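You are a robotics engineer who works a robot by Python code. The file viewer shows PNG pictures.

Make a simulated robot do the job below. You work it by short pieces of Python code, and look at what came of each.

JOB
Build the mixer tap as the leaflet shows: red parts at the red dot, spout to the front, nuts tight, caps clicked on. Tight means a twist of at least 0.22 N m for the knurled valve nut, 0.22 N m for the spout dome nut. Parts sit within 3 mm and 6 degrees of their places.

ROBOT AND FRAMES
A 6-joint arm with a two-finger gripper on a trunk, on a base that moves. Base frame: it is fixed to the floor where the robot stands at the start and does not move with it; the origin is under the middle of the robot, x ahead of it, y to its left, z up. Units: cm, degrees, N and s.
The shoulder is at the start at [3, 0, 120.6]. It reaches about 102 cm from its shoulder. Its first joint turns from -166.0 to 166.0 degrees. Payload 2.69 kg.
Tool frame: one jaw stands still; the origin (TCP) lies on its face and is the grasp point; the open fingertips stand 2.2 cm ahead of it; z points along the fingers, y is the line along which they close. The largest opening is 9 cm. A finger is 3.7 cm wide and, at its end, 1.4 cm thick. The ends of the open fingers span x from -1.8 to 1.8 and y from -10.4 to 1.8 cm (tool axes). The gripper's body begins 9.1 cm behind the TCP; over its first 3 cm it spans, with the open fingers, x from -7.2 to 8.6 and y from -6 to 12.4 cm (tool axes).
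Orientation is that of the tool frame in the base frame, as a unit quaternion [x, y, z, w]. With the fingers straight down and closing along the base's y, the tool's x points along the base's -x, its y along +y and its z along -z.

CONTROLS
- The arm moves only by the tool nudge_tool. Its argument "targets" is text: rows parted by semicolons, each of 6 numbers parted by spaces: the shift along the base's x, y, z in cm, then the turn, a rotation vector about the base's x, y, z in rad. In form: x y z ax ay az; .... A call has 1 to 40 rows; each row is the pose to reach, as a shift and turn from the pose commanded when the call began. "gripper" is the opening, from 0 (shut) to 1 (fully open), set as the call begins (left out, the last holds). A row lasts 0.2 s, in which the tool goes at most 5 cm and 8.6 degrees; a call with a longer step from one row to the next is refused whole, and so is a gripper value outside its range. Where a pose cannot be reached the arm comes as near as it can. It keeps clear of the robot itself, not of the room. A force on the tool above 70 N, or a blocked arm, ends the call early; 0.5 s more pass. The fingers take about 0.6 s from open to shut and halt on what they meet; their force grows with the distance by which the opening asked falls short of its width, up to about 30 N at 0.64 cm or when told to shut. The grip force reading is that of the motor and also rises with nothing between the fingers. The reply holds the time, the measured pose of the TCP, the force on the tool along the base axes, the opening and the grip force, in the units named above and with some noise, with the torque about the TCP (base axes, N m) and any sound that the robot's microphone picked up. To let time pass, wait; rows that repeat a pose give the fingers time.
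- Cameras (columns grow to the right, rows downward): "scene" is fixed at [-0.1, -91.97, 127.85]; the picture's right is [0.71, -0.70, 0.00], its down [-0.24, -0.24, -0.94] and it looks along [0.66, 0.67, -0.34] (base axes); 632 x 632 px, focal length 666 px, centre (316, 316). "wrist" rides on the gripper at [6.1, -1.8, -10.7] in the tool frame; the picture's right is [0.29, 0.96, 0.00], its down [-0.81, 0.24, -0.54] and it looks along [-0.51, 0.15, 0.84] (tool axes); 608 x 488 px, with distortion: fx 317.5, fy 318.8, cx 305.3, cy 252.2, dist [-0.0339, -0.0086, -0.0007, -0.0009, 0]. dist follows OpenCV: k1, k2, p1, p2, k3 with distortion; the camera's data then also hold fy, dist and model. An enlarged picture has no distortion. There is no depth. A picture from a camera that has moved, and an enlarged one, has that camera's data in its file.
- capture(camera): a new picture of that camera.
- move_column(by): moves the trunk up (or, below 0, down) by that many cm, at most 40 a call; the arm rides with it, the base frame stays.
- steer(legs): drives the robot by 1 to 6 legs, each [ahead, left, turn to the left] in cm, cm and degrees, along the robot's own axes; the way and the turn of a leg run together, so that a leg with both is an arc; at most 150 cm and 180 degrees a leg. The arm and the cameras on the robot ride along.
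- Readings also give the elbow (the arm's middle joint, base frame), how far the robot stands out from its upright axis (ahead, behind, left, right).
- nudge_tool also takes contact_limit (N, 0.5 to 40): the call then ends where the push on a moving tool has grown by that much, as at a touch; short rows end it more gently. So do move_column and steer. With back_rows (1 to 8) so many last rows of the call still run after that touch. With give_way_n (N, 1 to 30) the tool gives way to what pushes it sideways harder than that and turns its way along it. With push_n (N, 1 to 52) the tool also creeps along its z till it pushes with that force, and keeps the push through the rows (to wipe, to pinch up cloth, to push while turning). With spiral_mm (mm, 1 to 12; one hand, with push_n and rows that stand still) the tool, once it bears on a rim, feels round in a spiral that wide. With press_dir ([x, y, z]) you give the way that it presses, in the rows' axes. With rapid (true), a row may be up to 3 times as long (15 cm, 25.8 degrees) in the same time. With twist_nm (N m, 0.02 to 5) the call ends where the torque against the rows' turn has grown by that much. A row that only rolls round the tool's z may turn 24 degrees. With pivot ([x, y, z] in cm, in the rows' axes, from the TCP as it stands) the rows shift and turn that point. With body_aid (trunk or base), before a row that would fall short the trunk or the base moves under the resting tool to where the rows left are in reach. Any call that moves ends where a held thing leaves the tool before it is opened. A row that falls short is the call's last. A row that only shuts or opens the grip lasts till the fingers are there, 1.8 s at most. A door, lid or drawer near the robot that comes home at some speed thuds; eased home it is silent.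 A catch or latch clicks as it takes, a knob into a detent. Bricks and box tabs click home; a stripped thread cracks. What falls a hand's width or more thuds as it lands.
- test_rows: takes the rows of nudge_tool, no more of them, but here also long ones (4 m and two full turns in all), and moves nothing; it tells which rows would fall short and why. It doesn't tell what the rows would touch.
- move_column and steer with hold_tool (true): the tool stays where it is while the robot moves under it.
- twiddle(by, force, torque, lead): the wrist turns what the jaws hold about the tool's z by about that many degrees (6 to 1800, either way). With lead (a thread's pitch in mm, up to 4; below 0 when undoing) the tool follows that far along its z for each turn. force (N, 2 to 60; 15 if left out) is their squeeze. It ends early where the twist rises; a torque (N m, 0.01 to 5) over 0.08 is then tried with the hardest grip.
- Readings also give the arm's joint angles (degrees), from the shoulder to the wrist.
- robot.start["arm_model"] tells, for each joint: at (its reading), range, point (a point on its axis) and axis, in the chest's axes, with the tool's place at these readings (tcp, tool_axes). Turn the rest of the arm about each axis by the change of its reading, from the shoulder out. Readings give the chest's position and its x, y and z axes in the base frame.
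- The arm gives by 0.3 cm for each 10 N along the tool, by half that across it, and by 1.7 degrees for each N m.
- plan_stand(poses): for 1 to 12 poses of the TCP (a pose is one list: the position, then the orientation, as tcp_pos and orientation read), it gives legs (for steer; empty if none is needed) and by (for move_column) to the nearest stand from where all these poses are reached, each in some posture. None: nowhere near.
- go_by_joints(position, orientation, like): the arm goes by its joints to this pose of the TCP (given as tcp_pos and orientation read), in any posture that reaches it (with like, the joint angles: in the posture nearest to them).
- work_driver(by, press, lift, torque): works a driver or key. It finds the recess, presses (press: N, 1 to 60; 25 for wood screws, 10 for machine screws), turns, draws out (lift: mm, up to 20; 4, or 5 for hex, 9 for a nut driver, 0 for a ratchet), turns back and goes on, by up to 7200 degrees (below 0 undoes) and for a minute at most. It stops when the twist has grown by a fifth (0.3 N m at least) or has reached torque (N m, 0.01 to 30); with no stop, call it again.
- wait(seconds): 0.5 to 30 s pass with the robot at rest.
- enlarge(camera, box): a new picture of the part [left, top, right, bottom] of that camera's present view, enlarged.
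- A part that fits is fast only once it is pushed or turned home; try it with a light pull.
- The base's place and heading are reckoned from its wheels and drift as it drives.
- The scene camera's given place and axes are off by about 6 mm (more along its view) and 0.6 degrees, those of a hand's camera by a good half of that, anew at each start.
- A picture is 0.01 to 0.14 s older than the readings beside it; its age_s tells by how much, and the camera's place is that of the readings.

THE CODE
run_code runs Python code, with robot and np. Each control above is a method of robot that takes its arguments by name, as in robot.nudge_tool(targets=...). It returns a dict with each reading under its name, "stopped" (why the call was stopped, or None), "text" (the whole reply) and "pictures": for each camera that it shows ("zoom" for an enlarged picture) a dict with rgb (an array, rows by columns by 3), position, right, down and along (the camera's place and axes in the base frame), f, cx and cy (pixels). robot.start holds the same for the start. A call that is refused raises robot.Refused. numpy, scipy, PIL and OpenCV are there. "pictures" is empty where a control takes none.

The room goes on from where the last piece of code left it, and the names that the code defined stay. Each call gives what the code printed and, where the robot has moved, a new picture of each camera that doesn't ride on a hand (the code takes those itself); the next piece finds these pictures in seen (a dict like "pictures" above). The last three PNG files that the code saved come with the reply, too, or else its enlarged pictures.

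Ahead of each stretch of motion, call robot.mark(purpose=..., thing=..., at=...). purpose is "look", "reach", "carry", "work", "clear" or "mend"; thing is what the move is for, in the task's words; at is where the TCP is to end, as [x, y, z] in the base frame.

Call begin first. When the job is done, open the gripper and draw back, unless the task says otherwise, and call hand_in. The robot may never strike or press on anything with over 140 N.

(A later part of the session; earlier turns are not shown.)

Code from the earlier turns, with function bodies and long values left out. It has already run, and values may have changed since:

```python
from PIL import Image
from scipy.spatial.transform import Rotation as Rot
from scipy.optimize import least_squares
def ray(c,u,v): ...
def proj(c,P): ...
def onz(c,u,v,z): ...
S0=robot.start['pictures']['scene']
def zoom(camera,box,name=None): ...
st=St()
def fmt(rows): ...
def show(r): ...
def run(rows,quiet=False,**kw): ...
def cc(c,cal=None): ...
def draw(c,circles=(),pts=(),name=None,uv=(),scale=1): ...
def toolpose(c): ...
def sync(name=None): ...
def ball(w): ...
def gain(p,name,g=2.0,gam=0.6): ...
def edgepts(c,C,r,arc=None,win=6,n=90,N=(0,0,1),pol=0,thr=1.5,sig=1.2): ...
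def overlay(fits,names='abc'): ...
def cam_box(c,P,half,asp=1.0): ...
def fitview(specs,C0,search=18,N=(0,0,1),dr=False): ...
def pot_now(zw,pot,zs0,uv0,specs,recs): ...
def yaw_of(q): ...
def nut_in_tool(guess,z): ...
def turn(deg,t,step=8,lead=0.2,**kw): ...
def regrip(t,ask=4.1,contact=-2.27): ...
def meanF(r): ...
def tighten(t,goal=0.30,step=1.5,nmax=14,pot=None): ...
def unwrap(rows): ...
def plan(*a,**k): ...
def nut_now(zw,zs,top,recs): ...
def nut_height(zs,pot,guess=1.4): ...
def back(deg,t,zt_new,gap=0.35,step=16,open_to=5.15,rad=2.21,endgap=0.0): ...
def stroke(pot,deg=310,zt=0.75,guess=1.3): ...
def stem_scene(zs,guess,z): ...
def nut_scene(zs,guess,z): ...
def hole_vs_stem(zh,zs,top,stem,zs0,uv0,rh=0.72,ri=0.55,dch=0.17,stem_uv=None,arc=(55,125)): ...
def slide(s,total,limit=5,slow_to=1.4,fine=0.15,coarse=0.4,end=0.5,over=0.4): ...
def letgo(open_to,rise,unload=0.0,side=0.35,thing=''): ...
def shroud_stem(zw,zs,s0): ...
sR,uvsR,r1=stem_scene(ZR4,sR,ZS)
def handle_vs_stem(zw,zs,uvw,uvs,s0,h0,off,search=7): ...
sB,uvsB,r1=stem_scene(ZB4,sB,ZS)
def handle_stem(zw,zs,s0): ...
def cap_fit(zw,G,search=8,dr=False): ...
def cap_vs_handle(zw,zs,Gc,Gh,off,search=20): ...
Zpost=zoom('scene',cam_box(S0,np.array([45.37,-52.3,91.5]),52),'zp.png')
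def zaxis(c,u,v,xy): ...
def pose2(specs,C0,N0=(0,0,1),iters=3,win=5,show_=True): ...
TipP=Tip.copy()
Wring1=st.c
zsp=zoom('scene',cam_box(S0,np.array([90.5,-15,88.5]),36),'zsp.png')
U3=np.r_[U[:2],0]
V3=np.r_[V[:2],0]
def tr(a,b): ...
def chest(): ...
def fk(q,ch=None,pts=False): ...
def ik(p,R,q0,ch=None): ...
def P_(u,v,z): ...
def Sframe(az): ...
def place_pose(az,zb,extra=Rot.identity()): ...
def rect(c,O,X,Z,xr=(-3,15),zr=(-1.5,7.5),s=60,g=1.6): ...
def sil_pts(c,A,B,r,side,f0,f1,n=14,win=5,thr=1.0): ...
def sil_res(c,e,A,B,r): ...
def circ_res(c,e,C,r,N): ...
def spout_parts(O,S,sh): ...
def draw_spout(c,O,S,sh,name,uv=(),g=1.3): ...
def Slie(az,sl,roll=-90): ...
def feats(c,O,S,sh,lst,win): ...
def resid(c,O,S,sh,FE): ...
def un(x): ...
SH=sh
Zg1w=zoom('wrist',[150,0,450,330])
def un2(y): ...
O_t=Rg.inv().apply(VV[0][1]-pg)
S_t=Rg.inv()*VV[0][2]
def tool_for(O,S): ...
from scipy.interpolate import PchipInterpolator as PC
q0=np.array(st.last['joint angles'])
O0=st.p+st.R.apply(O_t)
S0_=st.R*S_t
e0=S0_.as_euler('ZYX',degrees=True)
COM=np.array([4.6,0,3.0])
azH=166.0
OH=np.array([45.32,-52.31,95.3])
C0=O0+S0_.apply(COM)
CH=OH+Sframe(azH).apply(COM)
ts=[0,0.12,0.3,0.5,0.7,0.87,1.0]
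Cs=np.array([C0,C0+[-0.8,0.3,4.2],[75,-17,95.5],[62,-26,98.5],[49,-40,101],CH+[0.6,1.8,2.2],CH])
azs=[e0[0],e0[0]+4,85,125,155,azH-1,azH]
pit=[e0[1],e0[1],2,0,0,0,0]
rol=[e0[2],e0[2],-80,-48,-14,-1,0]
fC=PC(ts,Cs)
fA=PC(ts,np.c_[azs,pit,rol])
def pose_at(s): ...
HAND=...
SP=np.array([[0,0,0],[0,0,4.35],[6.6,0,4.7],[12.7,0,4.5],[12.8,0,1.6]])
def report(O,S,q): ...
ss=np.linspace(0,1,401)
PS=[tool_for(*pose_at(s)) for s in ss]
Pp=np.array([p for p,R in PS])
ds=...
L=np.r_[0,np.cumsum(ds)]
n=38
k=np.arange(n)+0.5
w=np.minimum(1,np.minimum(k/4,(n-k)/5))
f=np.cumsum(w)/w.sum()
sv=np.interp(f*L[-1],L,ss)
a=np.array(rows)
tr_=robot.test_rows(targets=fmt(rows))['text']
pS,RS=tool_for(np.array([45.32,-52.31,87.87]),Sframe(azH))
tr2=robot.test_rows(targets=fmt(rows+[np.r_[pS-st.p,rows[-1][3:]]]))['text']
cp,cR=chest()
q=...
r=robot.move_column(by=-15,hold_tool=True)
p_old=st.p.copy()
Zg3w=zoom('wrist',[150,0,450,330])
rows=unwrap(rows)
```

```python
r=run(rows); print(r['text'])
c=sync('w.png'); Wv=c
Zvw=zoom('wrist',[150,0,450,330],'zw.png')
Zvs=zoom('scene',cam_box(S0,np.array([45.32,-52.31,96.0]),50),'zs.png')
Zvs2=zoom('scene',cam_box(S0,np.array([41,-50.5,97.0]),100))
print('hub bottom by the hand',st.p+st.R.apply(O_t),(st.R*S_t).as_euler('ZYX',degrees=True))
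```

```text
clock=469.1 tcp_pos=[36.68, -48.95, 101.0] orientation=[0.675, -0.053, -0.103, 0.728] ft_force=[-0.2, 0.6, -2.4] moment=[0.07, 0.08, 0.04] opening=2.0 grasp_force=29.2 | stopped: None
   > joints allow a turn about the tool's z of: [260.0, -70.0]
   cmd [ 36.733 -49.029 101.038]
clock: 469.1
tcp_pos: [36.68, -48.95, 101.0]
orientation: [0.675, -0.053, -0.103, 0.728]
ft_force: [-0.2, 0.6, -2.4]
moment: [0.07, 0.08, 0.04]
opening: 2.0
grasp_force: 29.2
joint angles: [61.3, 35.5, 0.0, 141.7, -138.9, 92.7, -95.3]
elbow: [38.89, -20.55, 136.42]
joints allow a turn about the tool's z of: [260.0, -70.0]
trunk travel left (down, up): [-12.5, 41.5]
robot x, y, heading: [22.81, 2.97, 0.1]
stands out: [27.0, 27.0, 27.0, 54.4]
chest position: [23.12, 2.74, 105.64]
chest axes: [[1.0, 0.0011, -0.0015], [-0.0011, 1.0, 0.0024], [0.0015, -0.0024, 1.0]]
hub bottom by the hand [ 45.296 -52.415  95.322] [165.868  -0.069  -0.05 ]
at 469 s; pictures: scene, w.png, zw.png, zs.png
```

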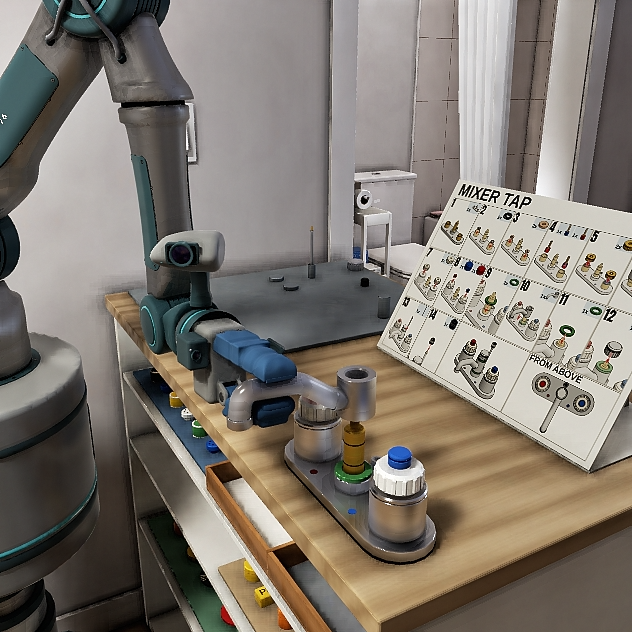

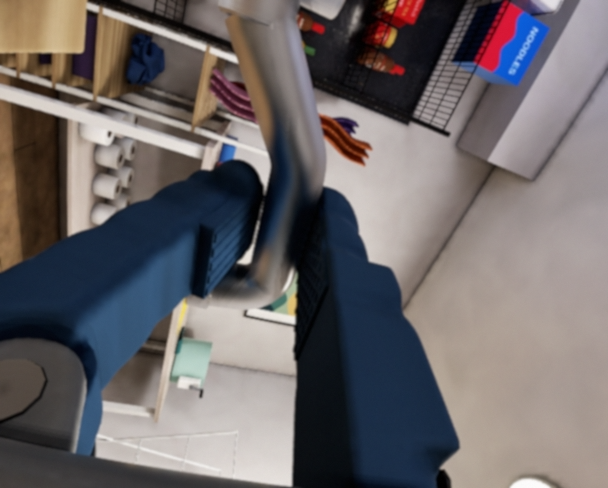

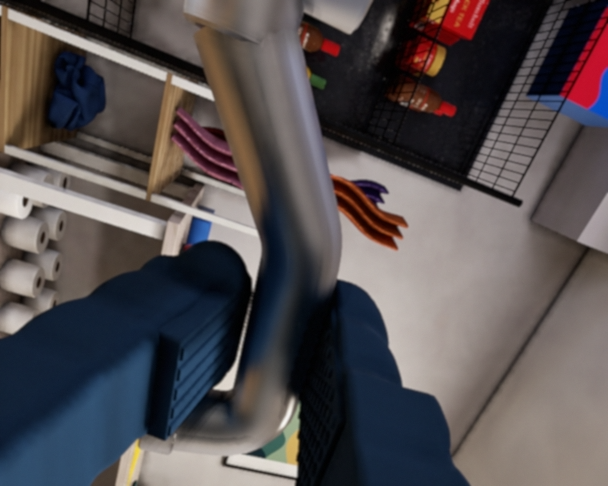

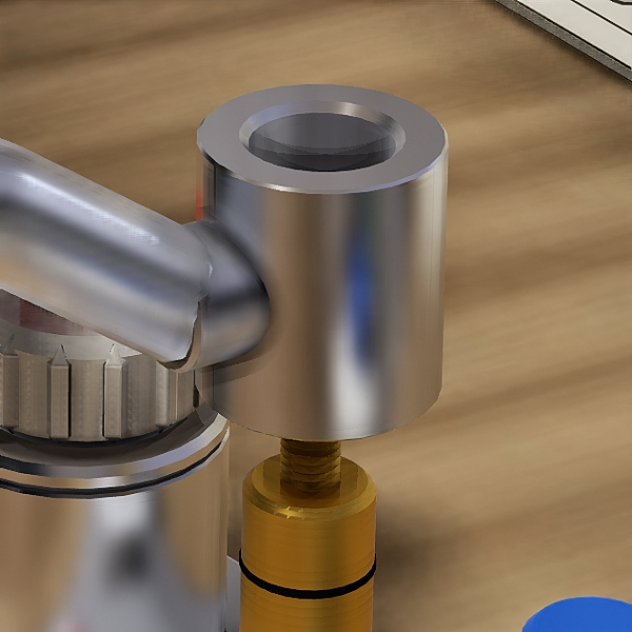

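```python
def hub_fit(zs,O0,S0_,zs2=None,prior=0.2,wins=(9,5,3,3),name='a.png',bottom=True):
    k=cc(zs); y=np.zeros(8)+1e-4; y[6]=0.0
    def un(y):
        S=Rot.from_rotvec(np.radians(y[3:6]))*S0_; return O0+y[:3],S
    def specs(y):
        O,S=un(y); N=S.apply([0,0,1]); T=O+N*(SH['H']+y[7]); return O,T,N,S
    # coarse shift from the top rim
    O,T,N,S=specs(y); C,_,_,_=fitview([(zs,0,1.92,None),(zs,0,1.3,None)],T,search=25); y[:3]=C-T
    for win in wins:
        O,T,N,S=specs(y); rh=SH['rh']+y[6]
        E=[edgepts(zs,T,rh-0.04,[(200,340)],win,N=N),edgepts(zs,T,1.3,None,win,N=N),edgepts(zs,O+N*0.03,rh-0.02,[(10,75),(105,135)],win,N=N) if bottom else np.zeros((0,2)),
           sil_pts(zs,O,T,rh,1,0.05,0.95,n=24,win=win),sil_pts(zs,O,T,rh,-1,0.05,0.95,n=24,win=win)]
        side=[e for e in E[3:] if len(e)]; E[3]=max(side,key=lambda e:e[:,0].mean()); E[4]=min(side,key=lambda e:e[:,0].mean()); E[4]=E[4][E[4][:,1]<proj(k,T-N*1.2)[1]]
        def f(y):
            O,T,N,S=specs(y); rh=SH['rh']+y[6]
            return np.r_[circ_res(zs,E[0],T,rh-0.04,N),circ_res(zs,E[1],T,1.3+y[6],N),circ_res(zs,E[2],O+N*0.03,rh-0.02,N),sil_res(zs,E[3],O,T,rh),sil_res(zs,E[4],O,T,rh),y[:3]/prior*0.7,y[5],y[3:5]*0.2,y[7]*10]
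        so=least_squares(f,y,loss='soft_l1',f_scale=0.7); y=so.x
    O,T,N,S=specs(y); print('hub',O,'shift',y[:3],'tilt about x,y',y[3:5],'dr,dH',y[6:],'N',N,'med',np.median(np.abs(so.fun)))
    draw(zs,[(T,SH['rh']+y[6]-0.04,N),(T,1.3,N),(O,SH['rh']+y[6],N)],uv=np.vstack(E),name=name); return O,S
Ok=st.p+st.R.apply(O_t); Sk=st.R*S_t
Oh,Sh_=hub_fit(Zvs,Ok,Sk)
k=cc(Zvs); print('right',k['right'],'down',k['down'])
# the post's axis in the same picture
Pa=np.array([45.32,-52.31,88.5]);Pb=np.array([45.32,-52.31,92.7])
e1=sil_pts(Zvs,Pa,Pb,1.12,1,0.75,0.98,win=8);e2=sil_pts(Zvs,Pa,Pb,1.12,-1,0.75,0.98,win=8); print(np.median(sil_res(Zvs,e1,Pa,Pb,1.12)),np.median(sil_res(Zvs,e2,Pa,Pb,1.12)), proj(k,Pb), e1[:,0].mean(), e2[:,0].mean())
print('tip',TipP,proj(cc(Zpost),TipP),onz(cc(Zpost),315.9,171.0,TipP[2]))
draw_spout(Zvs2,Oh,Sh_,SH,'b.png',g=1.0)
# hand camera cube from an earlier scene zoom
p1,R1_=toolpose(Wring1); cr=np.array([0.29,0.96,0]);cd=np.array([-0.81,0.24,-0.54]);ca=np.array([-0.51,0.15,0.84]); c0=np.array([6.1,-1.8,-10.7])
px=np.array([(118,447),(8,282),(305,385),(342,243),(232,83),(35,145),(140,315)],float)
def corners(b): return np.array([c0+b[3]*cr+b[4]*cd+b[5]*ca+i*b[0]*cr+j*b[1]*cd+l*b[2]*ca for i in(-1,1) for j in(-1,1) for l in(-1,1)])
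def fb(b):
    uv=proj(cc(zsp),p1+R1_.apply(corners(b))); return np.r_[np.sqrt(((px[:,None]-uv[None])**2).sum(2)).min(1),b[3:5]*30]
sb=least_squares(fb,[1.4,1.4,1.4,0,0,-1.4]); print(sb.x,sb.fun.round(1)); CUBE=corners(sb.x); print(CUBE.round(1))
```

```text
hub [ 44.853 -52.805  95.164] shift [-0.443 -0.39  -0.158] tilt about x,y [-0.168 -0.767] dr,dH [ 0.    -0.002] N [-0.012  0.002  1.   ] med 0.20541431580737446
right [ 0.71  -0.705  0.002] down [-0.239 -0.244 -0.94 ]
-0.2424084824704304 -3.7542340575844086 [311.61  496.591] 242.77432119549118 374.9987342197246
tip [ 45.303 -52.337  94.337] [318.747 171.053] [ 45.271 -52.302  94.337]
[ 1.034  1.083  1.066 -0.154 -0.063 -0.963] [41.1 37.9 36.8 39.4 48.4 42.  37.9 -4.6 -1.9]
[[  7.7  -3.5 -11.8]
 [  6.6  -3.2 -10. ]
 [  6.   -3.  -13. ]
 [  4.9  -2.7 -11.2]
 [  8.3  -1.5 -11.8]
 [  7.2  -1.2 -10. ]
 [  6.6  -1.  -13. ]
 [  5.5  -0.7 -11.2]]
at 469 s; pictures: a.png, b.png
```

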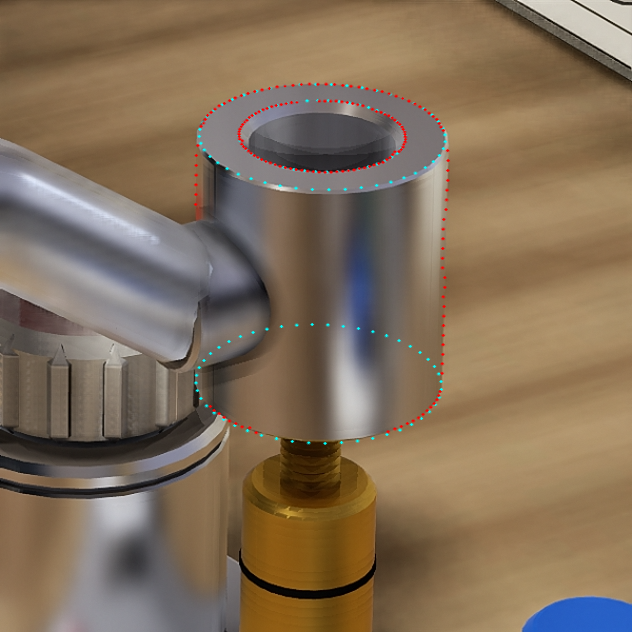

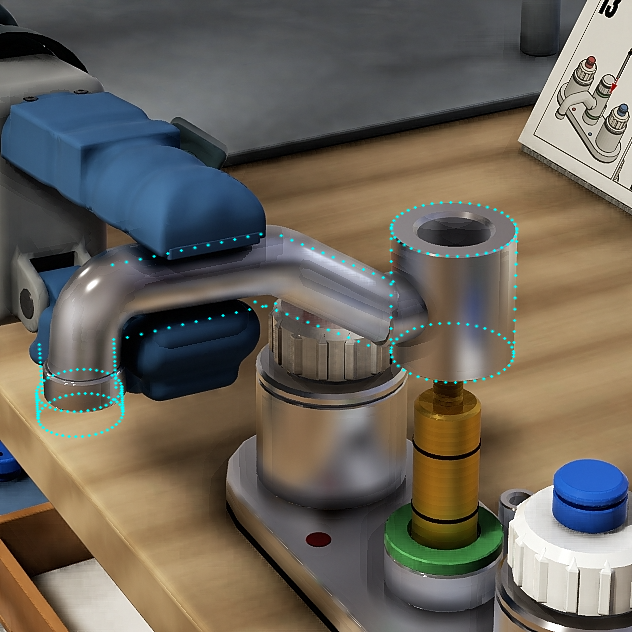

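```python
Zva=zoom('scene',[215,350,385,445])
draw_spout(Zva,Ok,Sk,SH,'a.png',g=1.0)
draw_spout(Zvw,Ok,Sk,SH,'b.png',g=1.0)
im=np.asarray(Zva['rgb']).astype(np.uint8); print(im.shape)
# fingertip corners of the fixed pad
draw(Zva,pts=[st.p+st.R.apply([a_,0,2.2]) for a_ in(-1.8,1.8)]+[st.p+st.R.apply(ball(2.0)+[a_,0,0]) for a_ in(-1.1,1.1)],name='c.png')
```

```text
(632, 632, 3)
at 469 s; pictures: a.png, b.png, c.png
```

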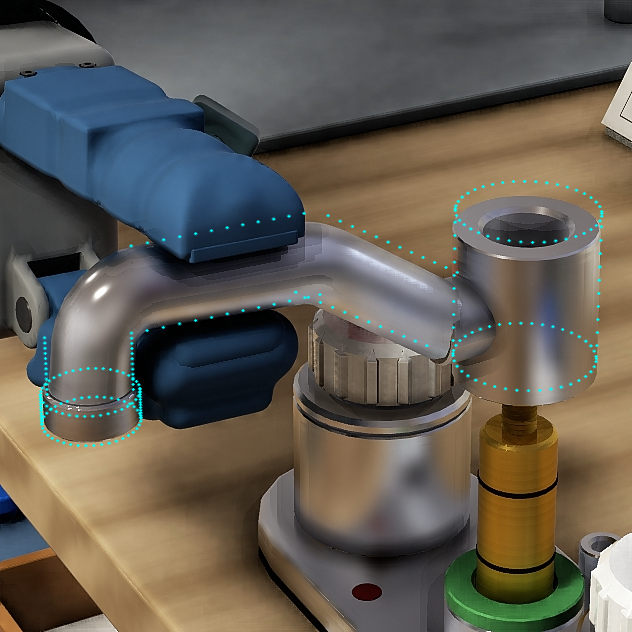

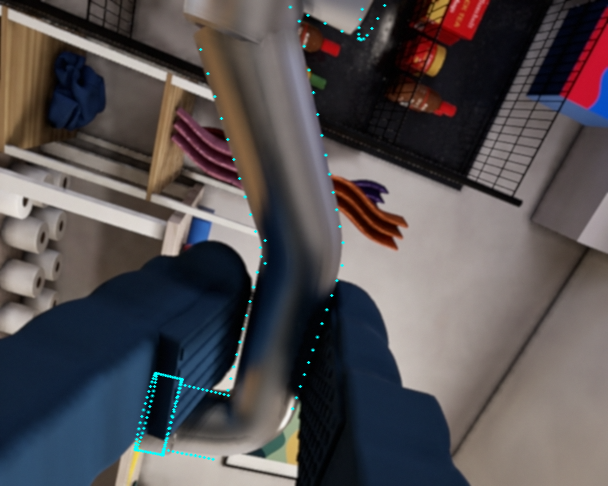

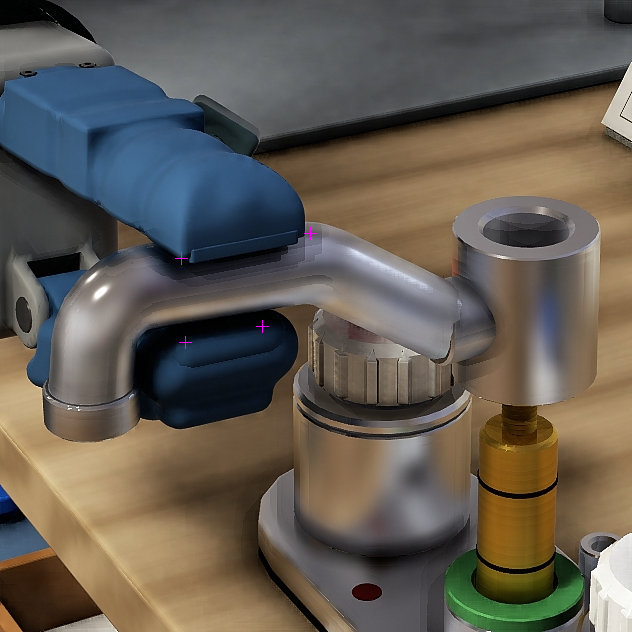

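```python
SH2=dict(SH); keys2=['rh','H','zr','xk','zk','zb','rt','xn','rn','zn0']
L_va=[('s','top',(1,-1),0.0,0.9),('s','slope',(1,-1),0.2,0.85),('s','neck',(1,-1),0.1,0.8),('s','noz',(1,-1),0.2,0.8),('c','noz',0,[(20,160)]),('s','hub',(1,),0.05,0.95),('c','hub',1,[(200,340)]),('c','hub',0,[(10,110)])]
# hand-picked first guess for the present pose: pitch the model 2.2 deg about the grip
Gk=Ok+Sk.apply([9.6,0,4.8])
def pose_v(z):
    S=Sk*Rot.from_rotvec(np.radians(z[3:6])); return Gk+z[:3]-S.apply([9.6,0,4.8]),S
z_=np.r_[0,0,-0.06,0,-2.1,0]
Ov,Sv=pose_v(z_); draw_spout(Zva,Ov,Sv,SH,'a.png',g=1.0)
Zvn=zoom('scene',[215,370,300,440]); gain(Zvn,'b.png',1.3)
Zvm=zoom('scene',[290,355,385,450]); gain(Zvm,'c.png',1.2)
```

```text
at 469 s; pictures: a.png, b.png, c.png
```

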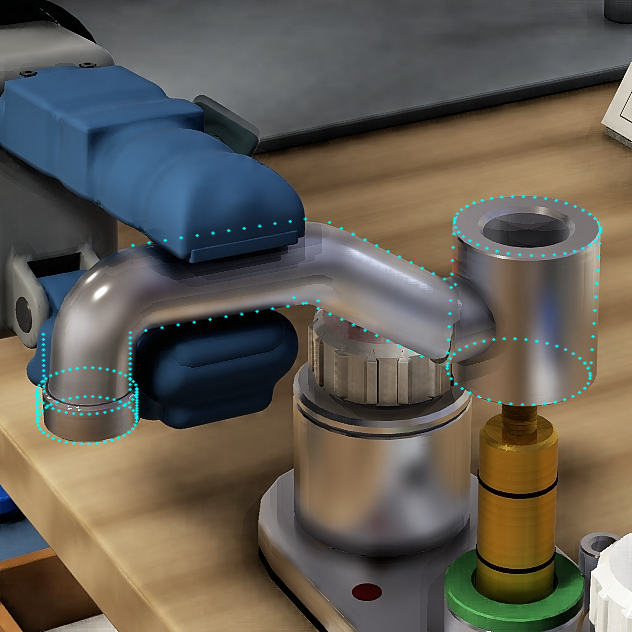

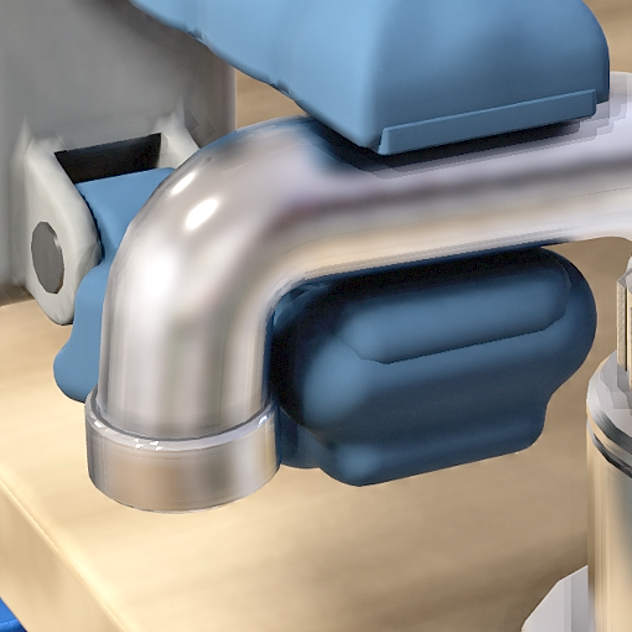

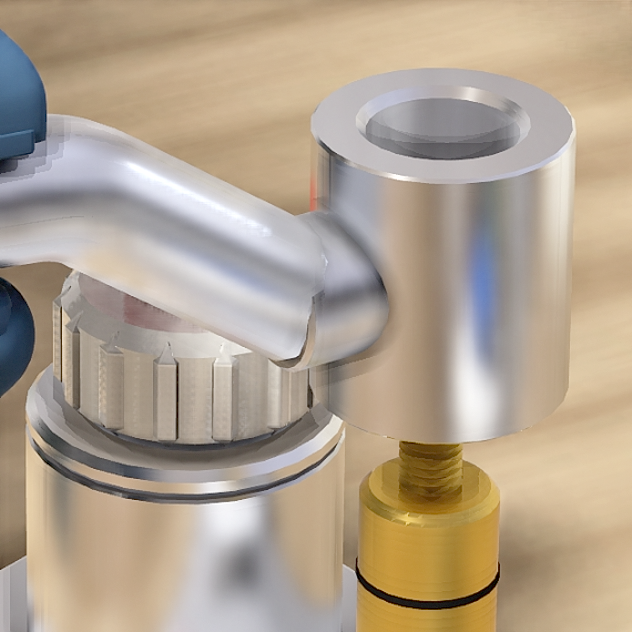

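```python
def hub_fit(zs,O0,N0=(0,0,1),wins=(7,4,3,3),name='a.png',bottom=True):
    """depth along the ray is kept as given; size is free"""
    k=cc(zs); ray_=O0-k['position']; ray_/=np.linalg.norm(ray_); e1=np.cross(ray_,[0,0,1]); e1/=np.linalg.norm(e1); e2=np.cross(ray_,e1)
    y=np.zeros(7)+1e-3; y[2:4]=np.array(N0[:2])+1e-3
    def specs(y):
        O=O0+y[0]*e1+y[1]*e2; N=np.r_[y[2:4],1]; N/=np.linalg.norm(N); return O,O+N*(SH['H']+y[5]),N,SH['rh']+y[4],1.3+y[6]
    O,T,N,rh,ri=specs(y); C,_,_,_=fitview([(zs,0,1.92,[(200,340)]),(zs,0,1.3,None)],T,search=30); y[0]=(C-T)@e1; y[1]=(C-T)@e2
    for win in wins:
        O,T,N,rh,ri=specs(y)
        E=[edgepts(zs,T,rh-0.03,[(200,340)],win,N=N),edgepts(zs,T,ri,None,win,N=N),edgepts(zs,O+N*0.03,rh-0.02,[(10,75),(105,135)],win,N=N) if bottom else np.zeros((0,2)),
           sil_pts(zs,O,T,rh,1,0.05,0.95,n=30,win=win),sil_pts(zs,O,T,rh,-1,0.05,0.95,n=30,win=win)]
        side=[e for e in E[3:] if len(e)]; E[3]=max(side,key=lambda e:e[:,0].mean()); E[4]=min(side,key=lambda e:e[:,0].mean()); E[4]=E[4][E[4][:,1]<proj(k,T-N*1.2)[1]]
        def f(y):
            O,T,N,rh,ri=specs(y)
            return np.r_[circ_res(zs,E[0],T,rh-0.03,N),circ_res(zs,E[1],T,ri,N),circ_res(zs,E[2],O+N*0.03,rh-0.02,N),sil_res(zs,E[3],O,T,rh),sil_res(zs,E[4],O,T,rh),y[2:4]*10,y[5]*5]
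        so=least_squares(f,y,loss='soft_l1',f_scale=0.7); y=so.x
    O,T,N,rh,ri=specs(y); print('hub',O,'N',N,'rh,H,ri',round(rh,3),round(SH['H']+y[5],3),round(ri,3),'med',round(np.median(np.abs(so.fun)),2))
    draw(zs,[(T,rh-0.03,N),(T,ri,N),(O,rh,N)],uv=np.vstack(E),name=name); return O,N
print(Ov,Ok)
Oh,Nh=hub_fit(Zvs,Ov)
Oh2,Nh2=hub_fit(Zvm,Ov,name='b.png')
# post: lateral place and lean in the scene picture
def post_fit(zs,z0=88.6,z1=92.6,f=(0.05,0.95)):
    k=cc(zs); A=np.array([45.30,-52.30,z0]);B=np.array([45.30,-52.30,z1]); e1=np.cross(A-k['position'],[0,0,1]); e1/=np.linalg.norm(e1); y=np.array([1e-3,1e-3,1.12])
    for win in (7,3):
        E=np.vstack([sil_pts(zs,A+y[0]*e1,B+y[1]*e1,y[2],s_,*f,n=30,win=win) for s_ in (1,-1)])
        y=least_squares(lambda y: sil_res(zs,E,A+y[0]*e1,B+y[1]*e1,y[2]),y,loss='soft_l1',f_scale=0.5).x
    print('post',A+y[0]*e1,B+y[1]*e1,'r',round(y[2],3),'lean',round(np.degrees((y[1]-y[0])/(z1-z0)),2),'e1',e1); return y,e1
yp,e1=post_fit(Zpost)
print('hub lean along e1',np.degrees(Nh@e1),np.degrees(Nh2@e1),'along the view',np.degrees(Nh@np.cross([0,0,1],e1)),np.degrees(Nh2@np.cross([0,0,1],e1)))
```

```text
[ 45.119 -52.37   94.913] [ 45.296 -52.415  95.322]
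hub [ 45.217 -52.488  94.905] N [-0.011  0.003  1.   ] rh,H,ri 1.976 4.384 1.31 med 0.23
hub [ 45.215 -52.489  94.902] N [-0.012  0.003  1.   ] rh,H,ri 1.977 4.387 1.31 med 0.25
post [ 45.285 -52.283  88.6  ] [ 45.289 -52.288  92.6  ] r 1.088 lean 0.09 e1 [ 0.661 -0.751  0.   ]
hub lean along e1 -0.5492938562118007 -0.5551715538044413 along the view -0.3911119286675141 -0.39016040117530093
at 469 s; pictures: a.png, b.png
```

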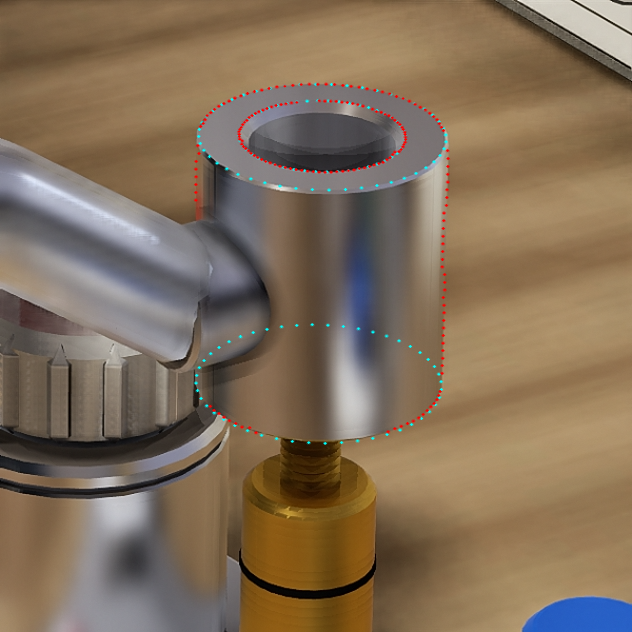

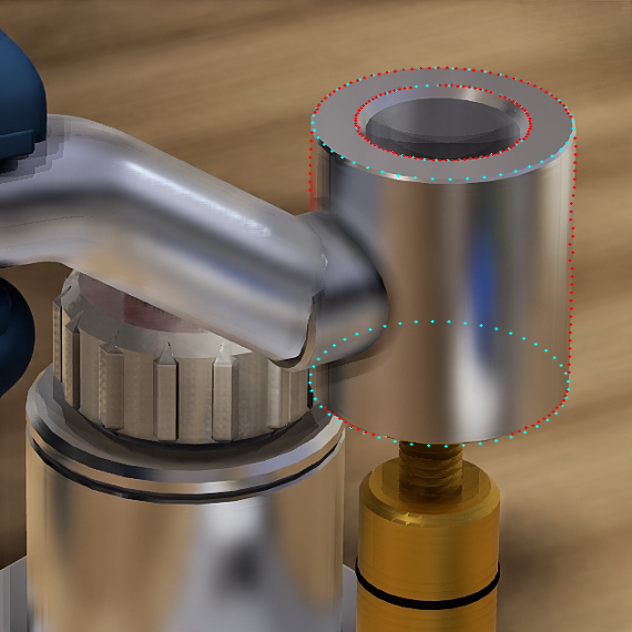

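```python
def hubmove(ds,rv,Ow,**kw):
    """rows for the hub's foot Ow: shifts ds, with the turn rv taken up over the first three rows"""
    rows=[]
    for i,d_ in enumerate(ds):
        rr=np.array(rv)*min(1,(i+1)/3); arm=st.p-Ow
        rows.append(np.r_[np.array(d_)+Rot.from_rotvec(rr).apply(arm)-arm,rr])
    return run(rows,**kw)
lat=np.array([0.04,0.16,0])
ds=[lat*min(1,(i+1)/3)+[0,0,-z] for i,z in enumerate((0.1,0.3,0.6,0.95,1.25,1.45,1.55))]
Ow=Oh.copy(); pH=st.p.copy(); RH=st.R
r=hubmove(ds,np.radians([0.2,0.65,0]),Ow,contact_limit=2.5)
c=sync()
t_foot=RH.inv().apply(Oh-pH); Ok2=st.p+st.R.apply(t_foot); print('by the hand',Ok2)
zs=zoom('scene',cam_box(S0,np.array([45.3,-52.3,94.0]),52),'zs.png')
Oh,Nh=hub_fit(zs,Ok2); print('lateral',(Oh-[45.289,-52.288,0])@e1)
```

```text
clock=470.7 tcp_pos=[36.72, -48.82, 99.47] orientation=[0.676, -0.05, -0.106, 0.727] ft_force=[1.5, 0.6, -2.8] moment=[0.07, 0.06, -0.01] opening=2.0 grasp_force=29.5 | stopped: None
   > joints allow a turn about the tool's z of: [260.0, -70.0]
   cmd [ 36.833 -48.983  99.629]
by the hand [ 45.133 -52.177  93.403]
hub [ 45.324 -52.294  93.519] N [-0.004  0.001  1.   ] rh,H,ri 1.984 4.386 1.311 med 0.23
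lateral 0.02709660404988042
at 471 s; pictures: scene, zs.png, a.png
```

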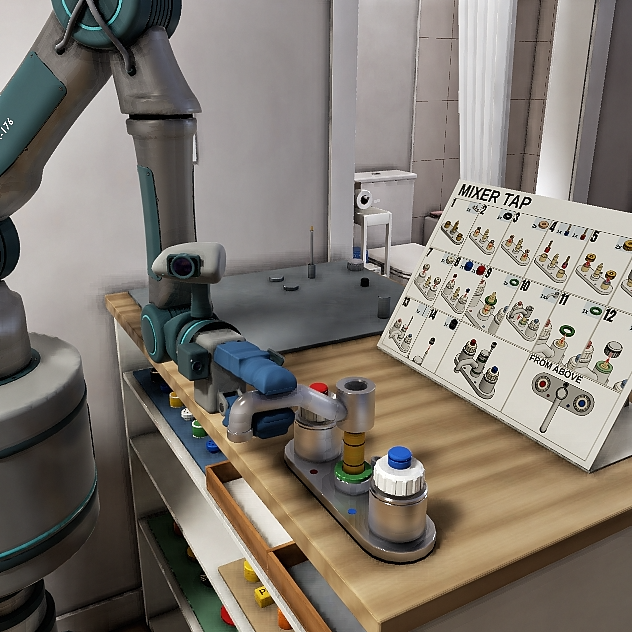

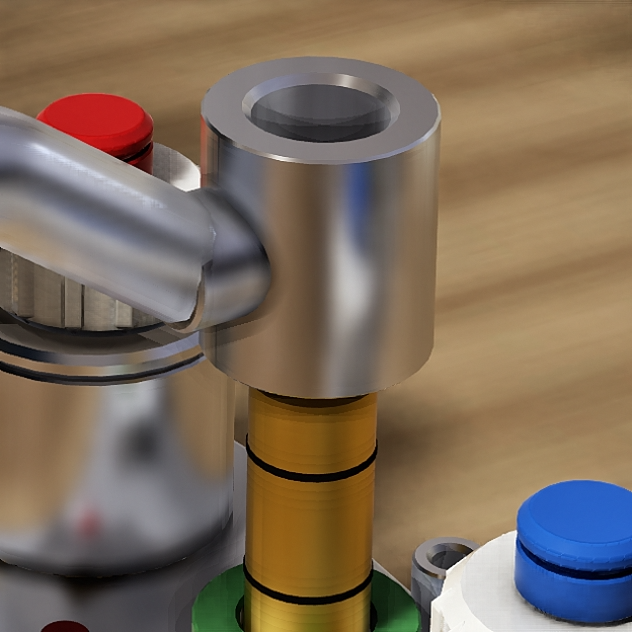

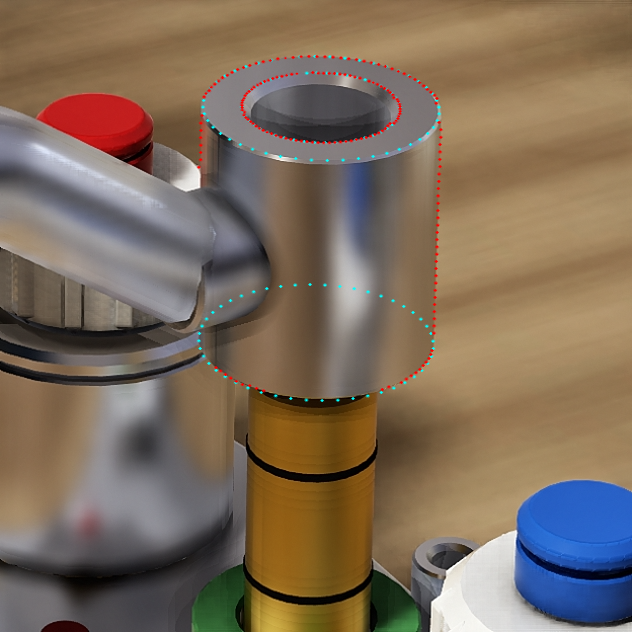

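```python
zs_=np.r_[0.2,0.35,np.arange(0.45,1.2,0.1),1.35,1.6,1.9,2.2,2.5]
z0=st.last['tcp_pos'][2]
r=run([[0,0,-z,0,0,0] for z in zs_],contact_limit=3); print(z0-r['tcp_pos'][2])
c=sync()
Ok2=Oh+[0,0,r['tcp_pos'][2]-z0]; Ok2[:2]=[45.289,-52.288]
zs=zoom('scene',cam_box(S0,np.array([45.3,-52.3,93.0]),52),'zs.png')
Oh,Nh=hub_fit(zs,Ok2); print('lateral',(Oh-[45.289,-52.288,0])@e1)
```

```text
clock=472.4 tcp_pos=[36.65, -48.81, 99.1] orientation=[0.675, -0.051, -0.106, 0.728] ft_force=[-0.4, -0.9, -1.8] moment=[0.03, 0.13, -0.03] opening=2.0 grasp_force=29.0 | stopped: stopped in row 6: the force on the tool changed by as much as was asked; the commanded pose now lies on the row's line, as far along as the tool got
   > joints allow a turn about the tool's z of: [260.0, -70.0]
   > stopped in row 6: the force on the tool changed by as much as was asked; the commanded pose now lies on the row's line, as far along as the tool got
   cmd [ 36.65 -48.81  99.1 ]
0.37000000000000455
hub [ 45.261 -52.353  93.036] N [-0.007  0.003  1.   ] rh,H,ri 1.98 4.387 1.31 med 0.23
lateral 0.03019232624346447
at 472 s; pictures: scene, zs.png, a.png
```

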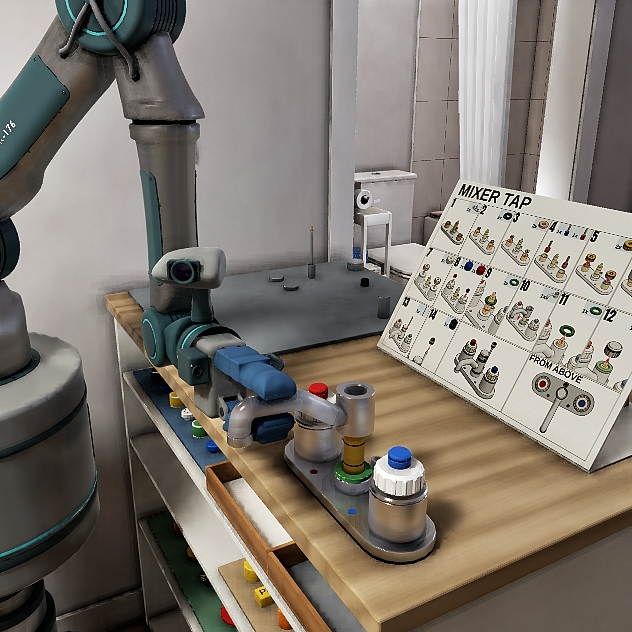

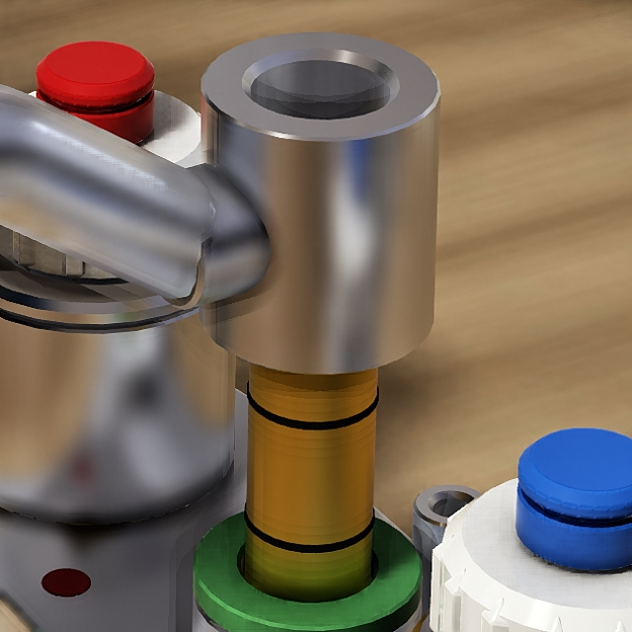

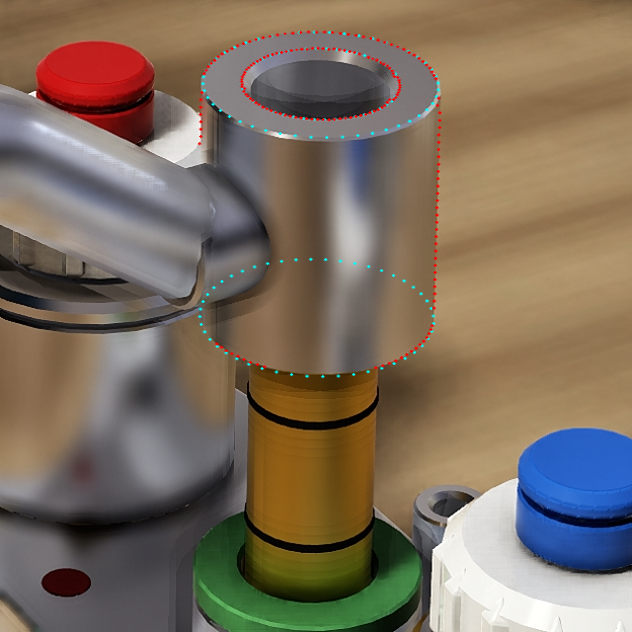

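```python
vw=np.cross([0,0,1],e1); print(vw)
lat=-0.22*vw-0.02*e1
zs_=np.r_[0.0,0.05,np.arange(0.15,0.8,0.1),0.95,1.2,1.5,1.8,2.1]
z0=st.last['tcp_pos'][2]
r=run([np.r_[lat[:2]*min(1,(i+1)/2),-z,0,0,0] for i,z in enumerate(zs_)],contact_limit=3.5); print(z0-r['tcp_pos'][2])
c=sync()
Ok2=Oh+[0,0,r['tcp_pos'][2]-z0-0.15]; Ok2[:2]=[45.289,-52.288]
zs=zoom('scene',cam_box(S0,np.array([45.3,-52.3,92.0]),52),'zs.png')
Oh,Nh=hub_fit(zs,Ok2); print('lateral',(Oh-[45.289,-52.288,0])@e1)
```

```text
[ 0.751  0.661 -0.   ]
clock=475.7 tcp_pos=[36.5, -48.91, 96.91] orientation=[0.675, -0.047, -0.108, 0.728] ft_force=[-1.4, -1.2, -1.6] moment=[-0.05, 0.14, -0.11] opening=2.0 grasp_force=29.1 | stopped: None
   > joints allow a turn about the tool's z of: [260.0, -80.0]
   cmd [ 36.589 -49.113  96.983]
2.1899999999999977
hub [ 45.35  -52.284  90.777] N [0.    0.007 1.   ] rh,H,ri 1.992 4.401 1.318 med 0.24
lateral 0.037252336019810144
at 476 s; pictures: scene, zs.png, a.png
```

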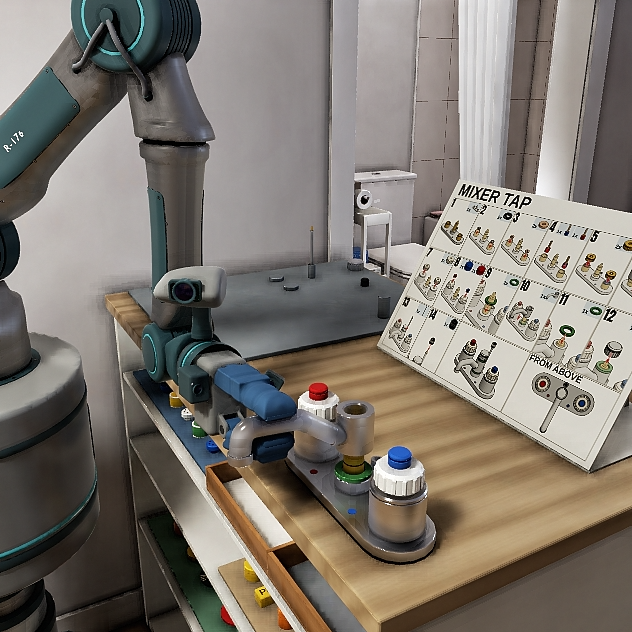

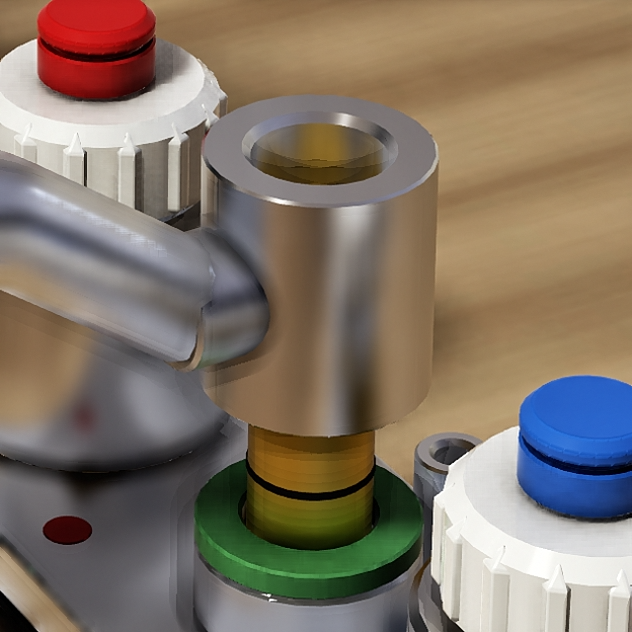

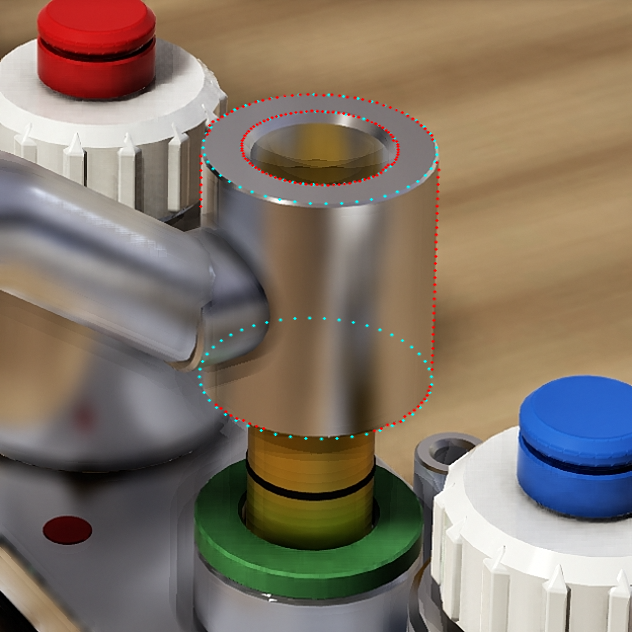

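```python
lat=-0.07*vw
zs_=np.r_[np.arange(0.3,2.5,0.3),np.arange(2.55,3.3,0.12)]
z0=st.last['tcp_pos'][2]
r=run([np.r_[lat[:2]*min(1,(i+1)/2),-z,0,0,0] for i,z in enumerate(zs_)],contact_limit=4); print(z0-r['tcp_pos'][2])
c=sync()
Ok2=Oh+[0,0,r['tcp_pos'][2]-z0]; Ok2[:2]=[45.289,-52.288]
zs=zoom('scene',cam_box(S0,np.array([45.3,-52.3,91.0]),52),'zs.png')
Oh,Nh=hub_fit(zs,Ok2); print('lateral',(Oh-[45.289,-52.288,0])@e1)
zh=zoom('scene',[140,340,380,560],'zh.png')
```

```text
clock=478.9 tcp_pos=[36.61, -48.89, 94.36] orientation=[0.674, -0.05, -0.106, 0.729] ft_force=[-0.5, 0.4, -1.5] moment=[0.03, 0.04, -0.01] opening=2.0 grasp_force=29.5 | stopped: stopped in row 14: the force on the tool changed by as much as was asked; the commanded pose now lies on the row's line, as far along as the tool got
   > joints allow a turn about the tool's z of: [260.0, -80.0]
   > stopped in row 14: the force on the tool changed by as much as was asked; the commanded pose now lies on the row's line, as far along as the tool got
   cmd [ 36.61 -48.89  94.36]
2.549999999999997
hub [ 45.279 -52.337  88.165] N [-0.007  0.012  1.   ] rh,H,ri 1.993 4.394 1.321 med 0.25
lateral 0.030086093464552176
at 479 s; pictures: scene, zs.png, a.png, zh.png
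```

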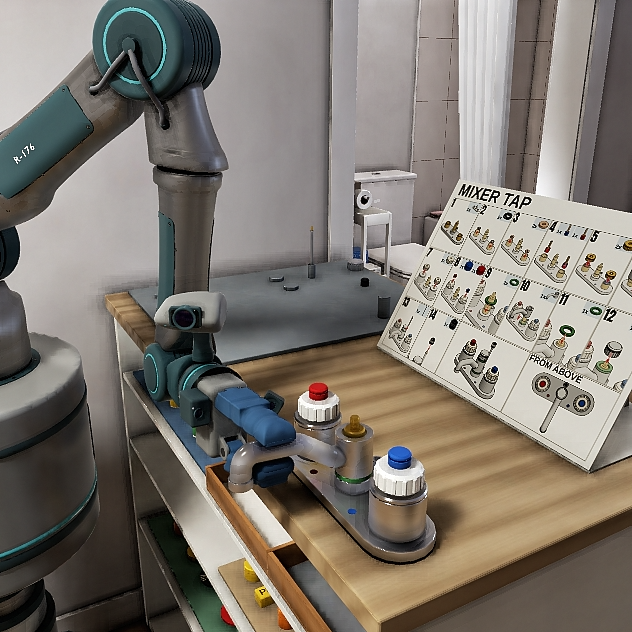

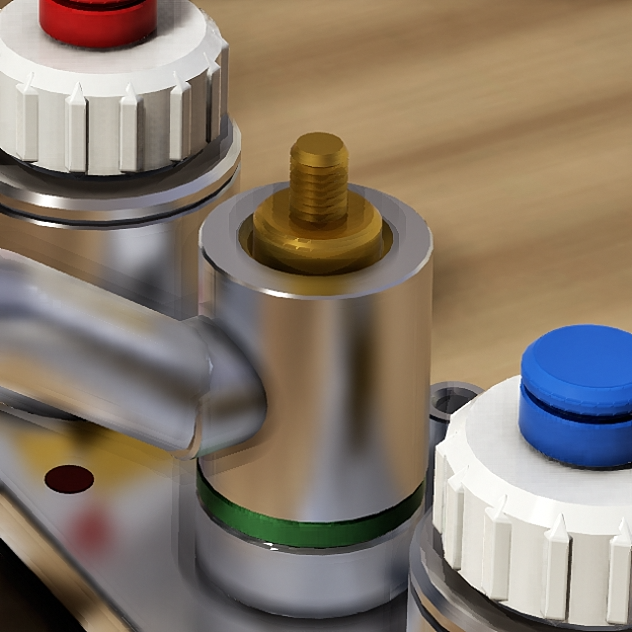

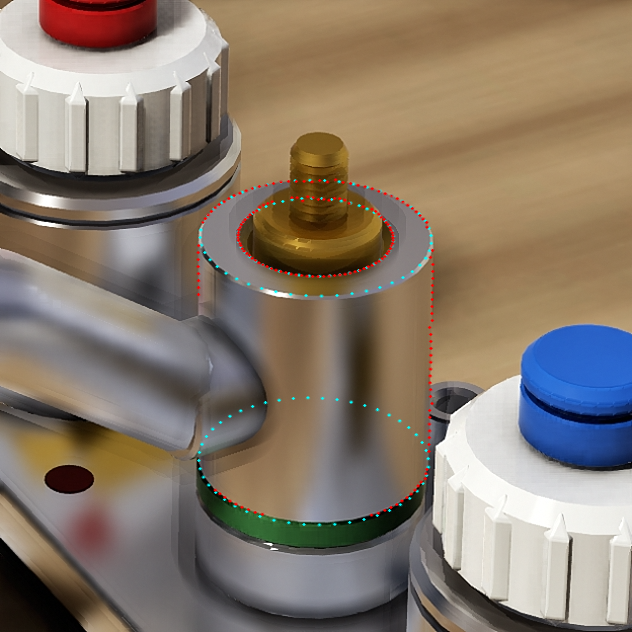

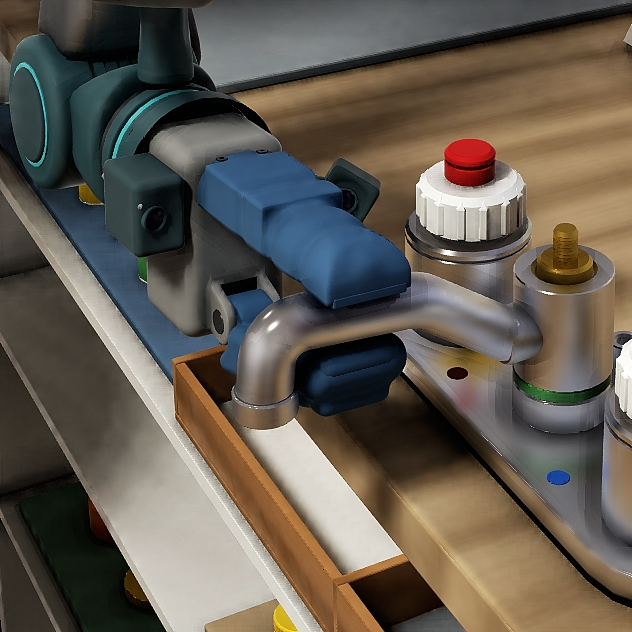

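```python
def noz_fit(G,name='a.png'):
    zn=zoom('scene',cam_box(S0,G,26))
    C,uv,rec,med=fitview([(zn,0.03,1.19,[(10,170)]),(zn,0.8,1.2,[(20,160)])],G,search=25,dr=True); overlay([rec],names=[name[0]]); return zn,C,uv
Gn=onz(cc(zh),265,410,90.2); zn,C,uv=noz_fit(Gn)
o,dv=ray(cc(zn),*uv)
for z in (89.7,89.9,90.1,90.3,90.5):
    P=onz(cc(zn),*uv,z); w_=P[:2]-[45.289,-52.288]; print(z,'zs',round(z-88.15,2),'xn',round(np.linalg.norm(w_),2),'az',round(np.degrees(np.arctan2(w_[1],w_[0]))%360,1))
print('by the hand',(st.R*S_t).as_euler('ZYX',degrees=True))
# line of the caps in the scene picture
zc=zoom('scene',[295,370,425,500]); recs=[]
Cs_=[]
for G in (sR+[0,0,0.5],sB+[0,0,0.5]):
    z1=zoom('scene',cam_box(S0,G,26)); C,uv_,rec,med=fitview([(z1,0,0.9,[(180,360)]),(z1,-1.28,1.09,[(20,160)])],G,search=25); Cs_.append(onz(cc(z1),*uv_,94.33)); recs.append(rec)
overlay(recs,names='bc'); w_=Cs_[0]-Cs_[1]; print(Cs_,np.linalg.norm(w_),'front',np.degrees(np.arctan2(w_[1],w_[0]))+90)
```

```text
89.7 zs 1.55 xn 12.55 az 161.3
89.9 zs 1.75 xn 12.65 az 162.5
90.1 zs 1.95 xn 12.75 az 163.8
90.3 zs 2.15 xn 12.86 az 165.0
90.5 zs 2.35 xn 12.98 az 166.2
by the hand [165.996  -0.403   0.118]
[array([ 47.627, -44.679,  94.33 ]), array([ 43.289, -59.735,  94.33 ])] 15.66931205999148 front 163.92923267913898
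at 479 s; pictures: a.png, b.png, c.png
```

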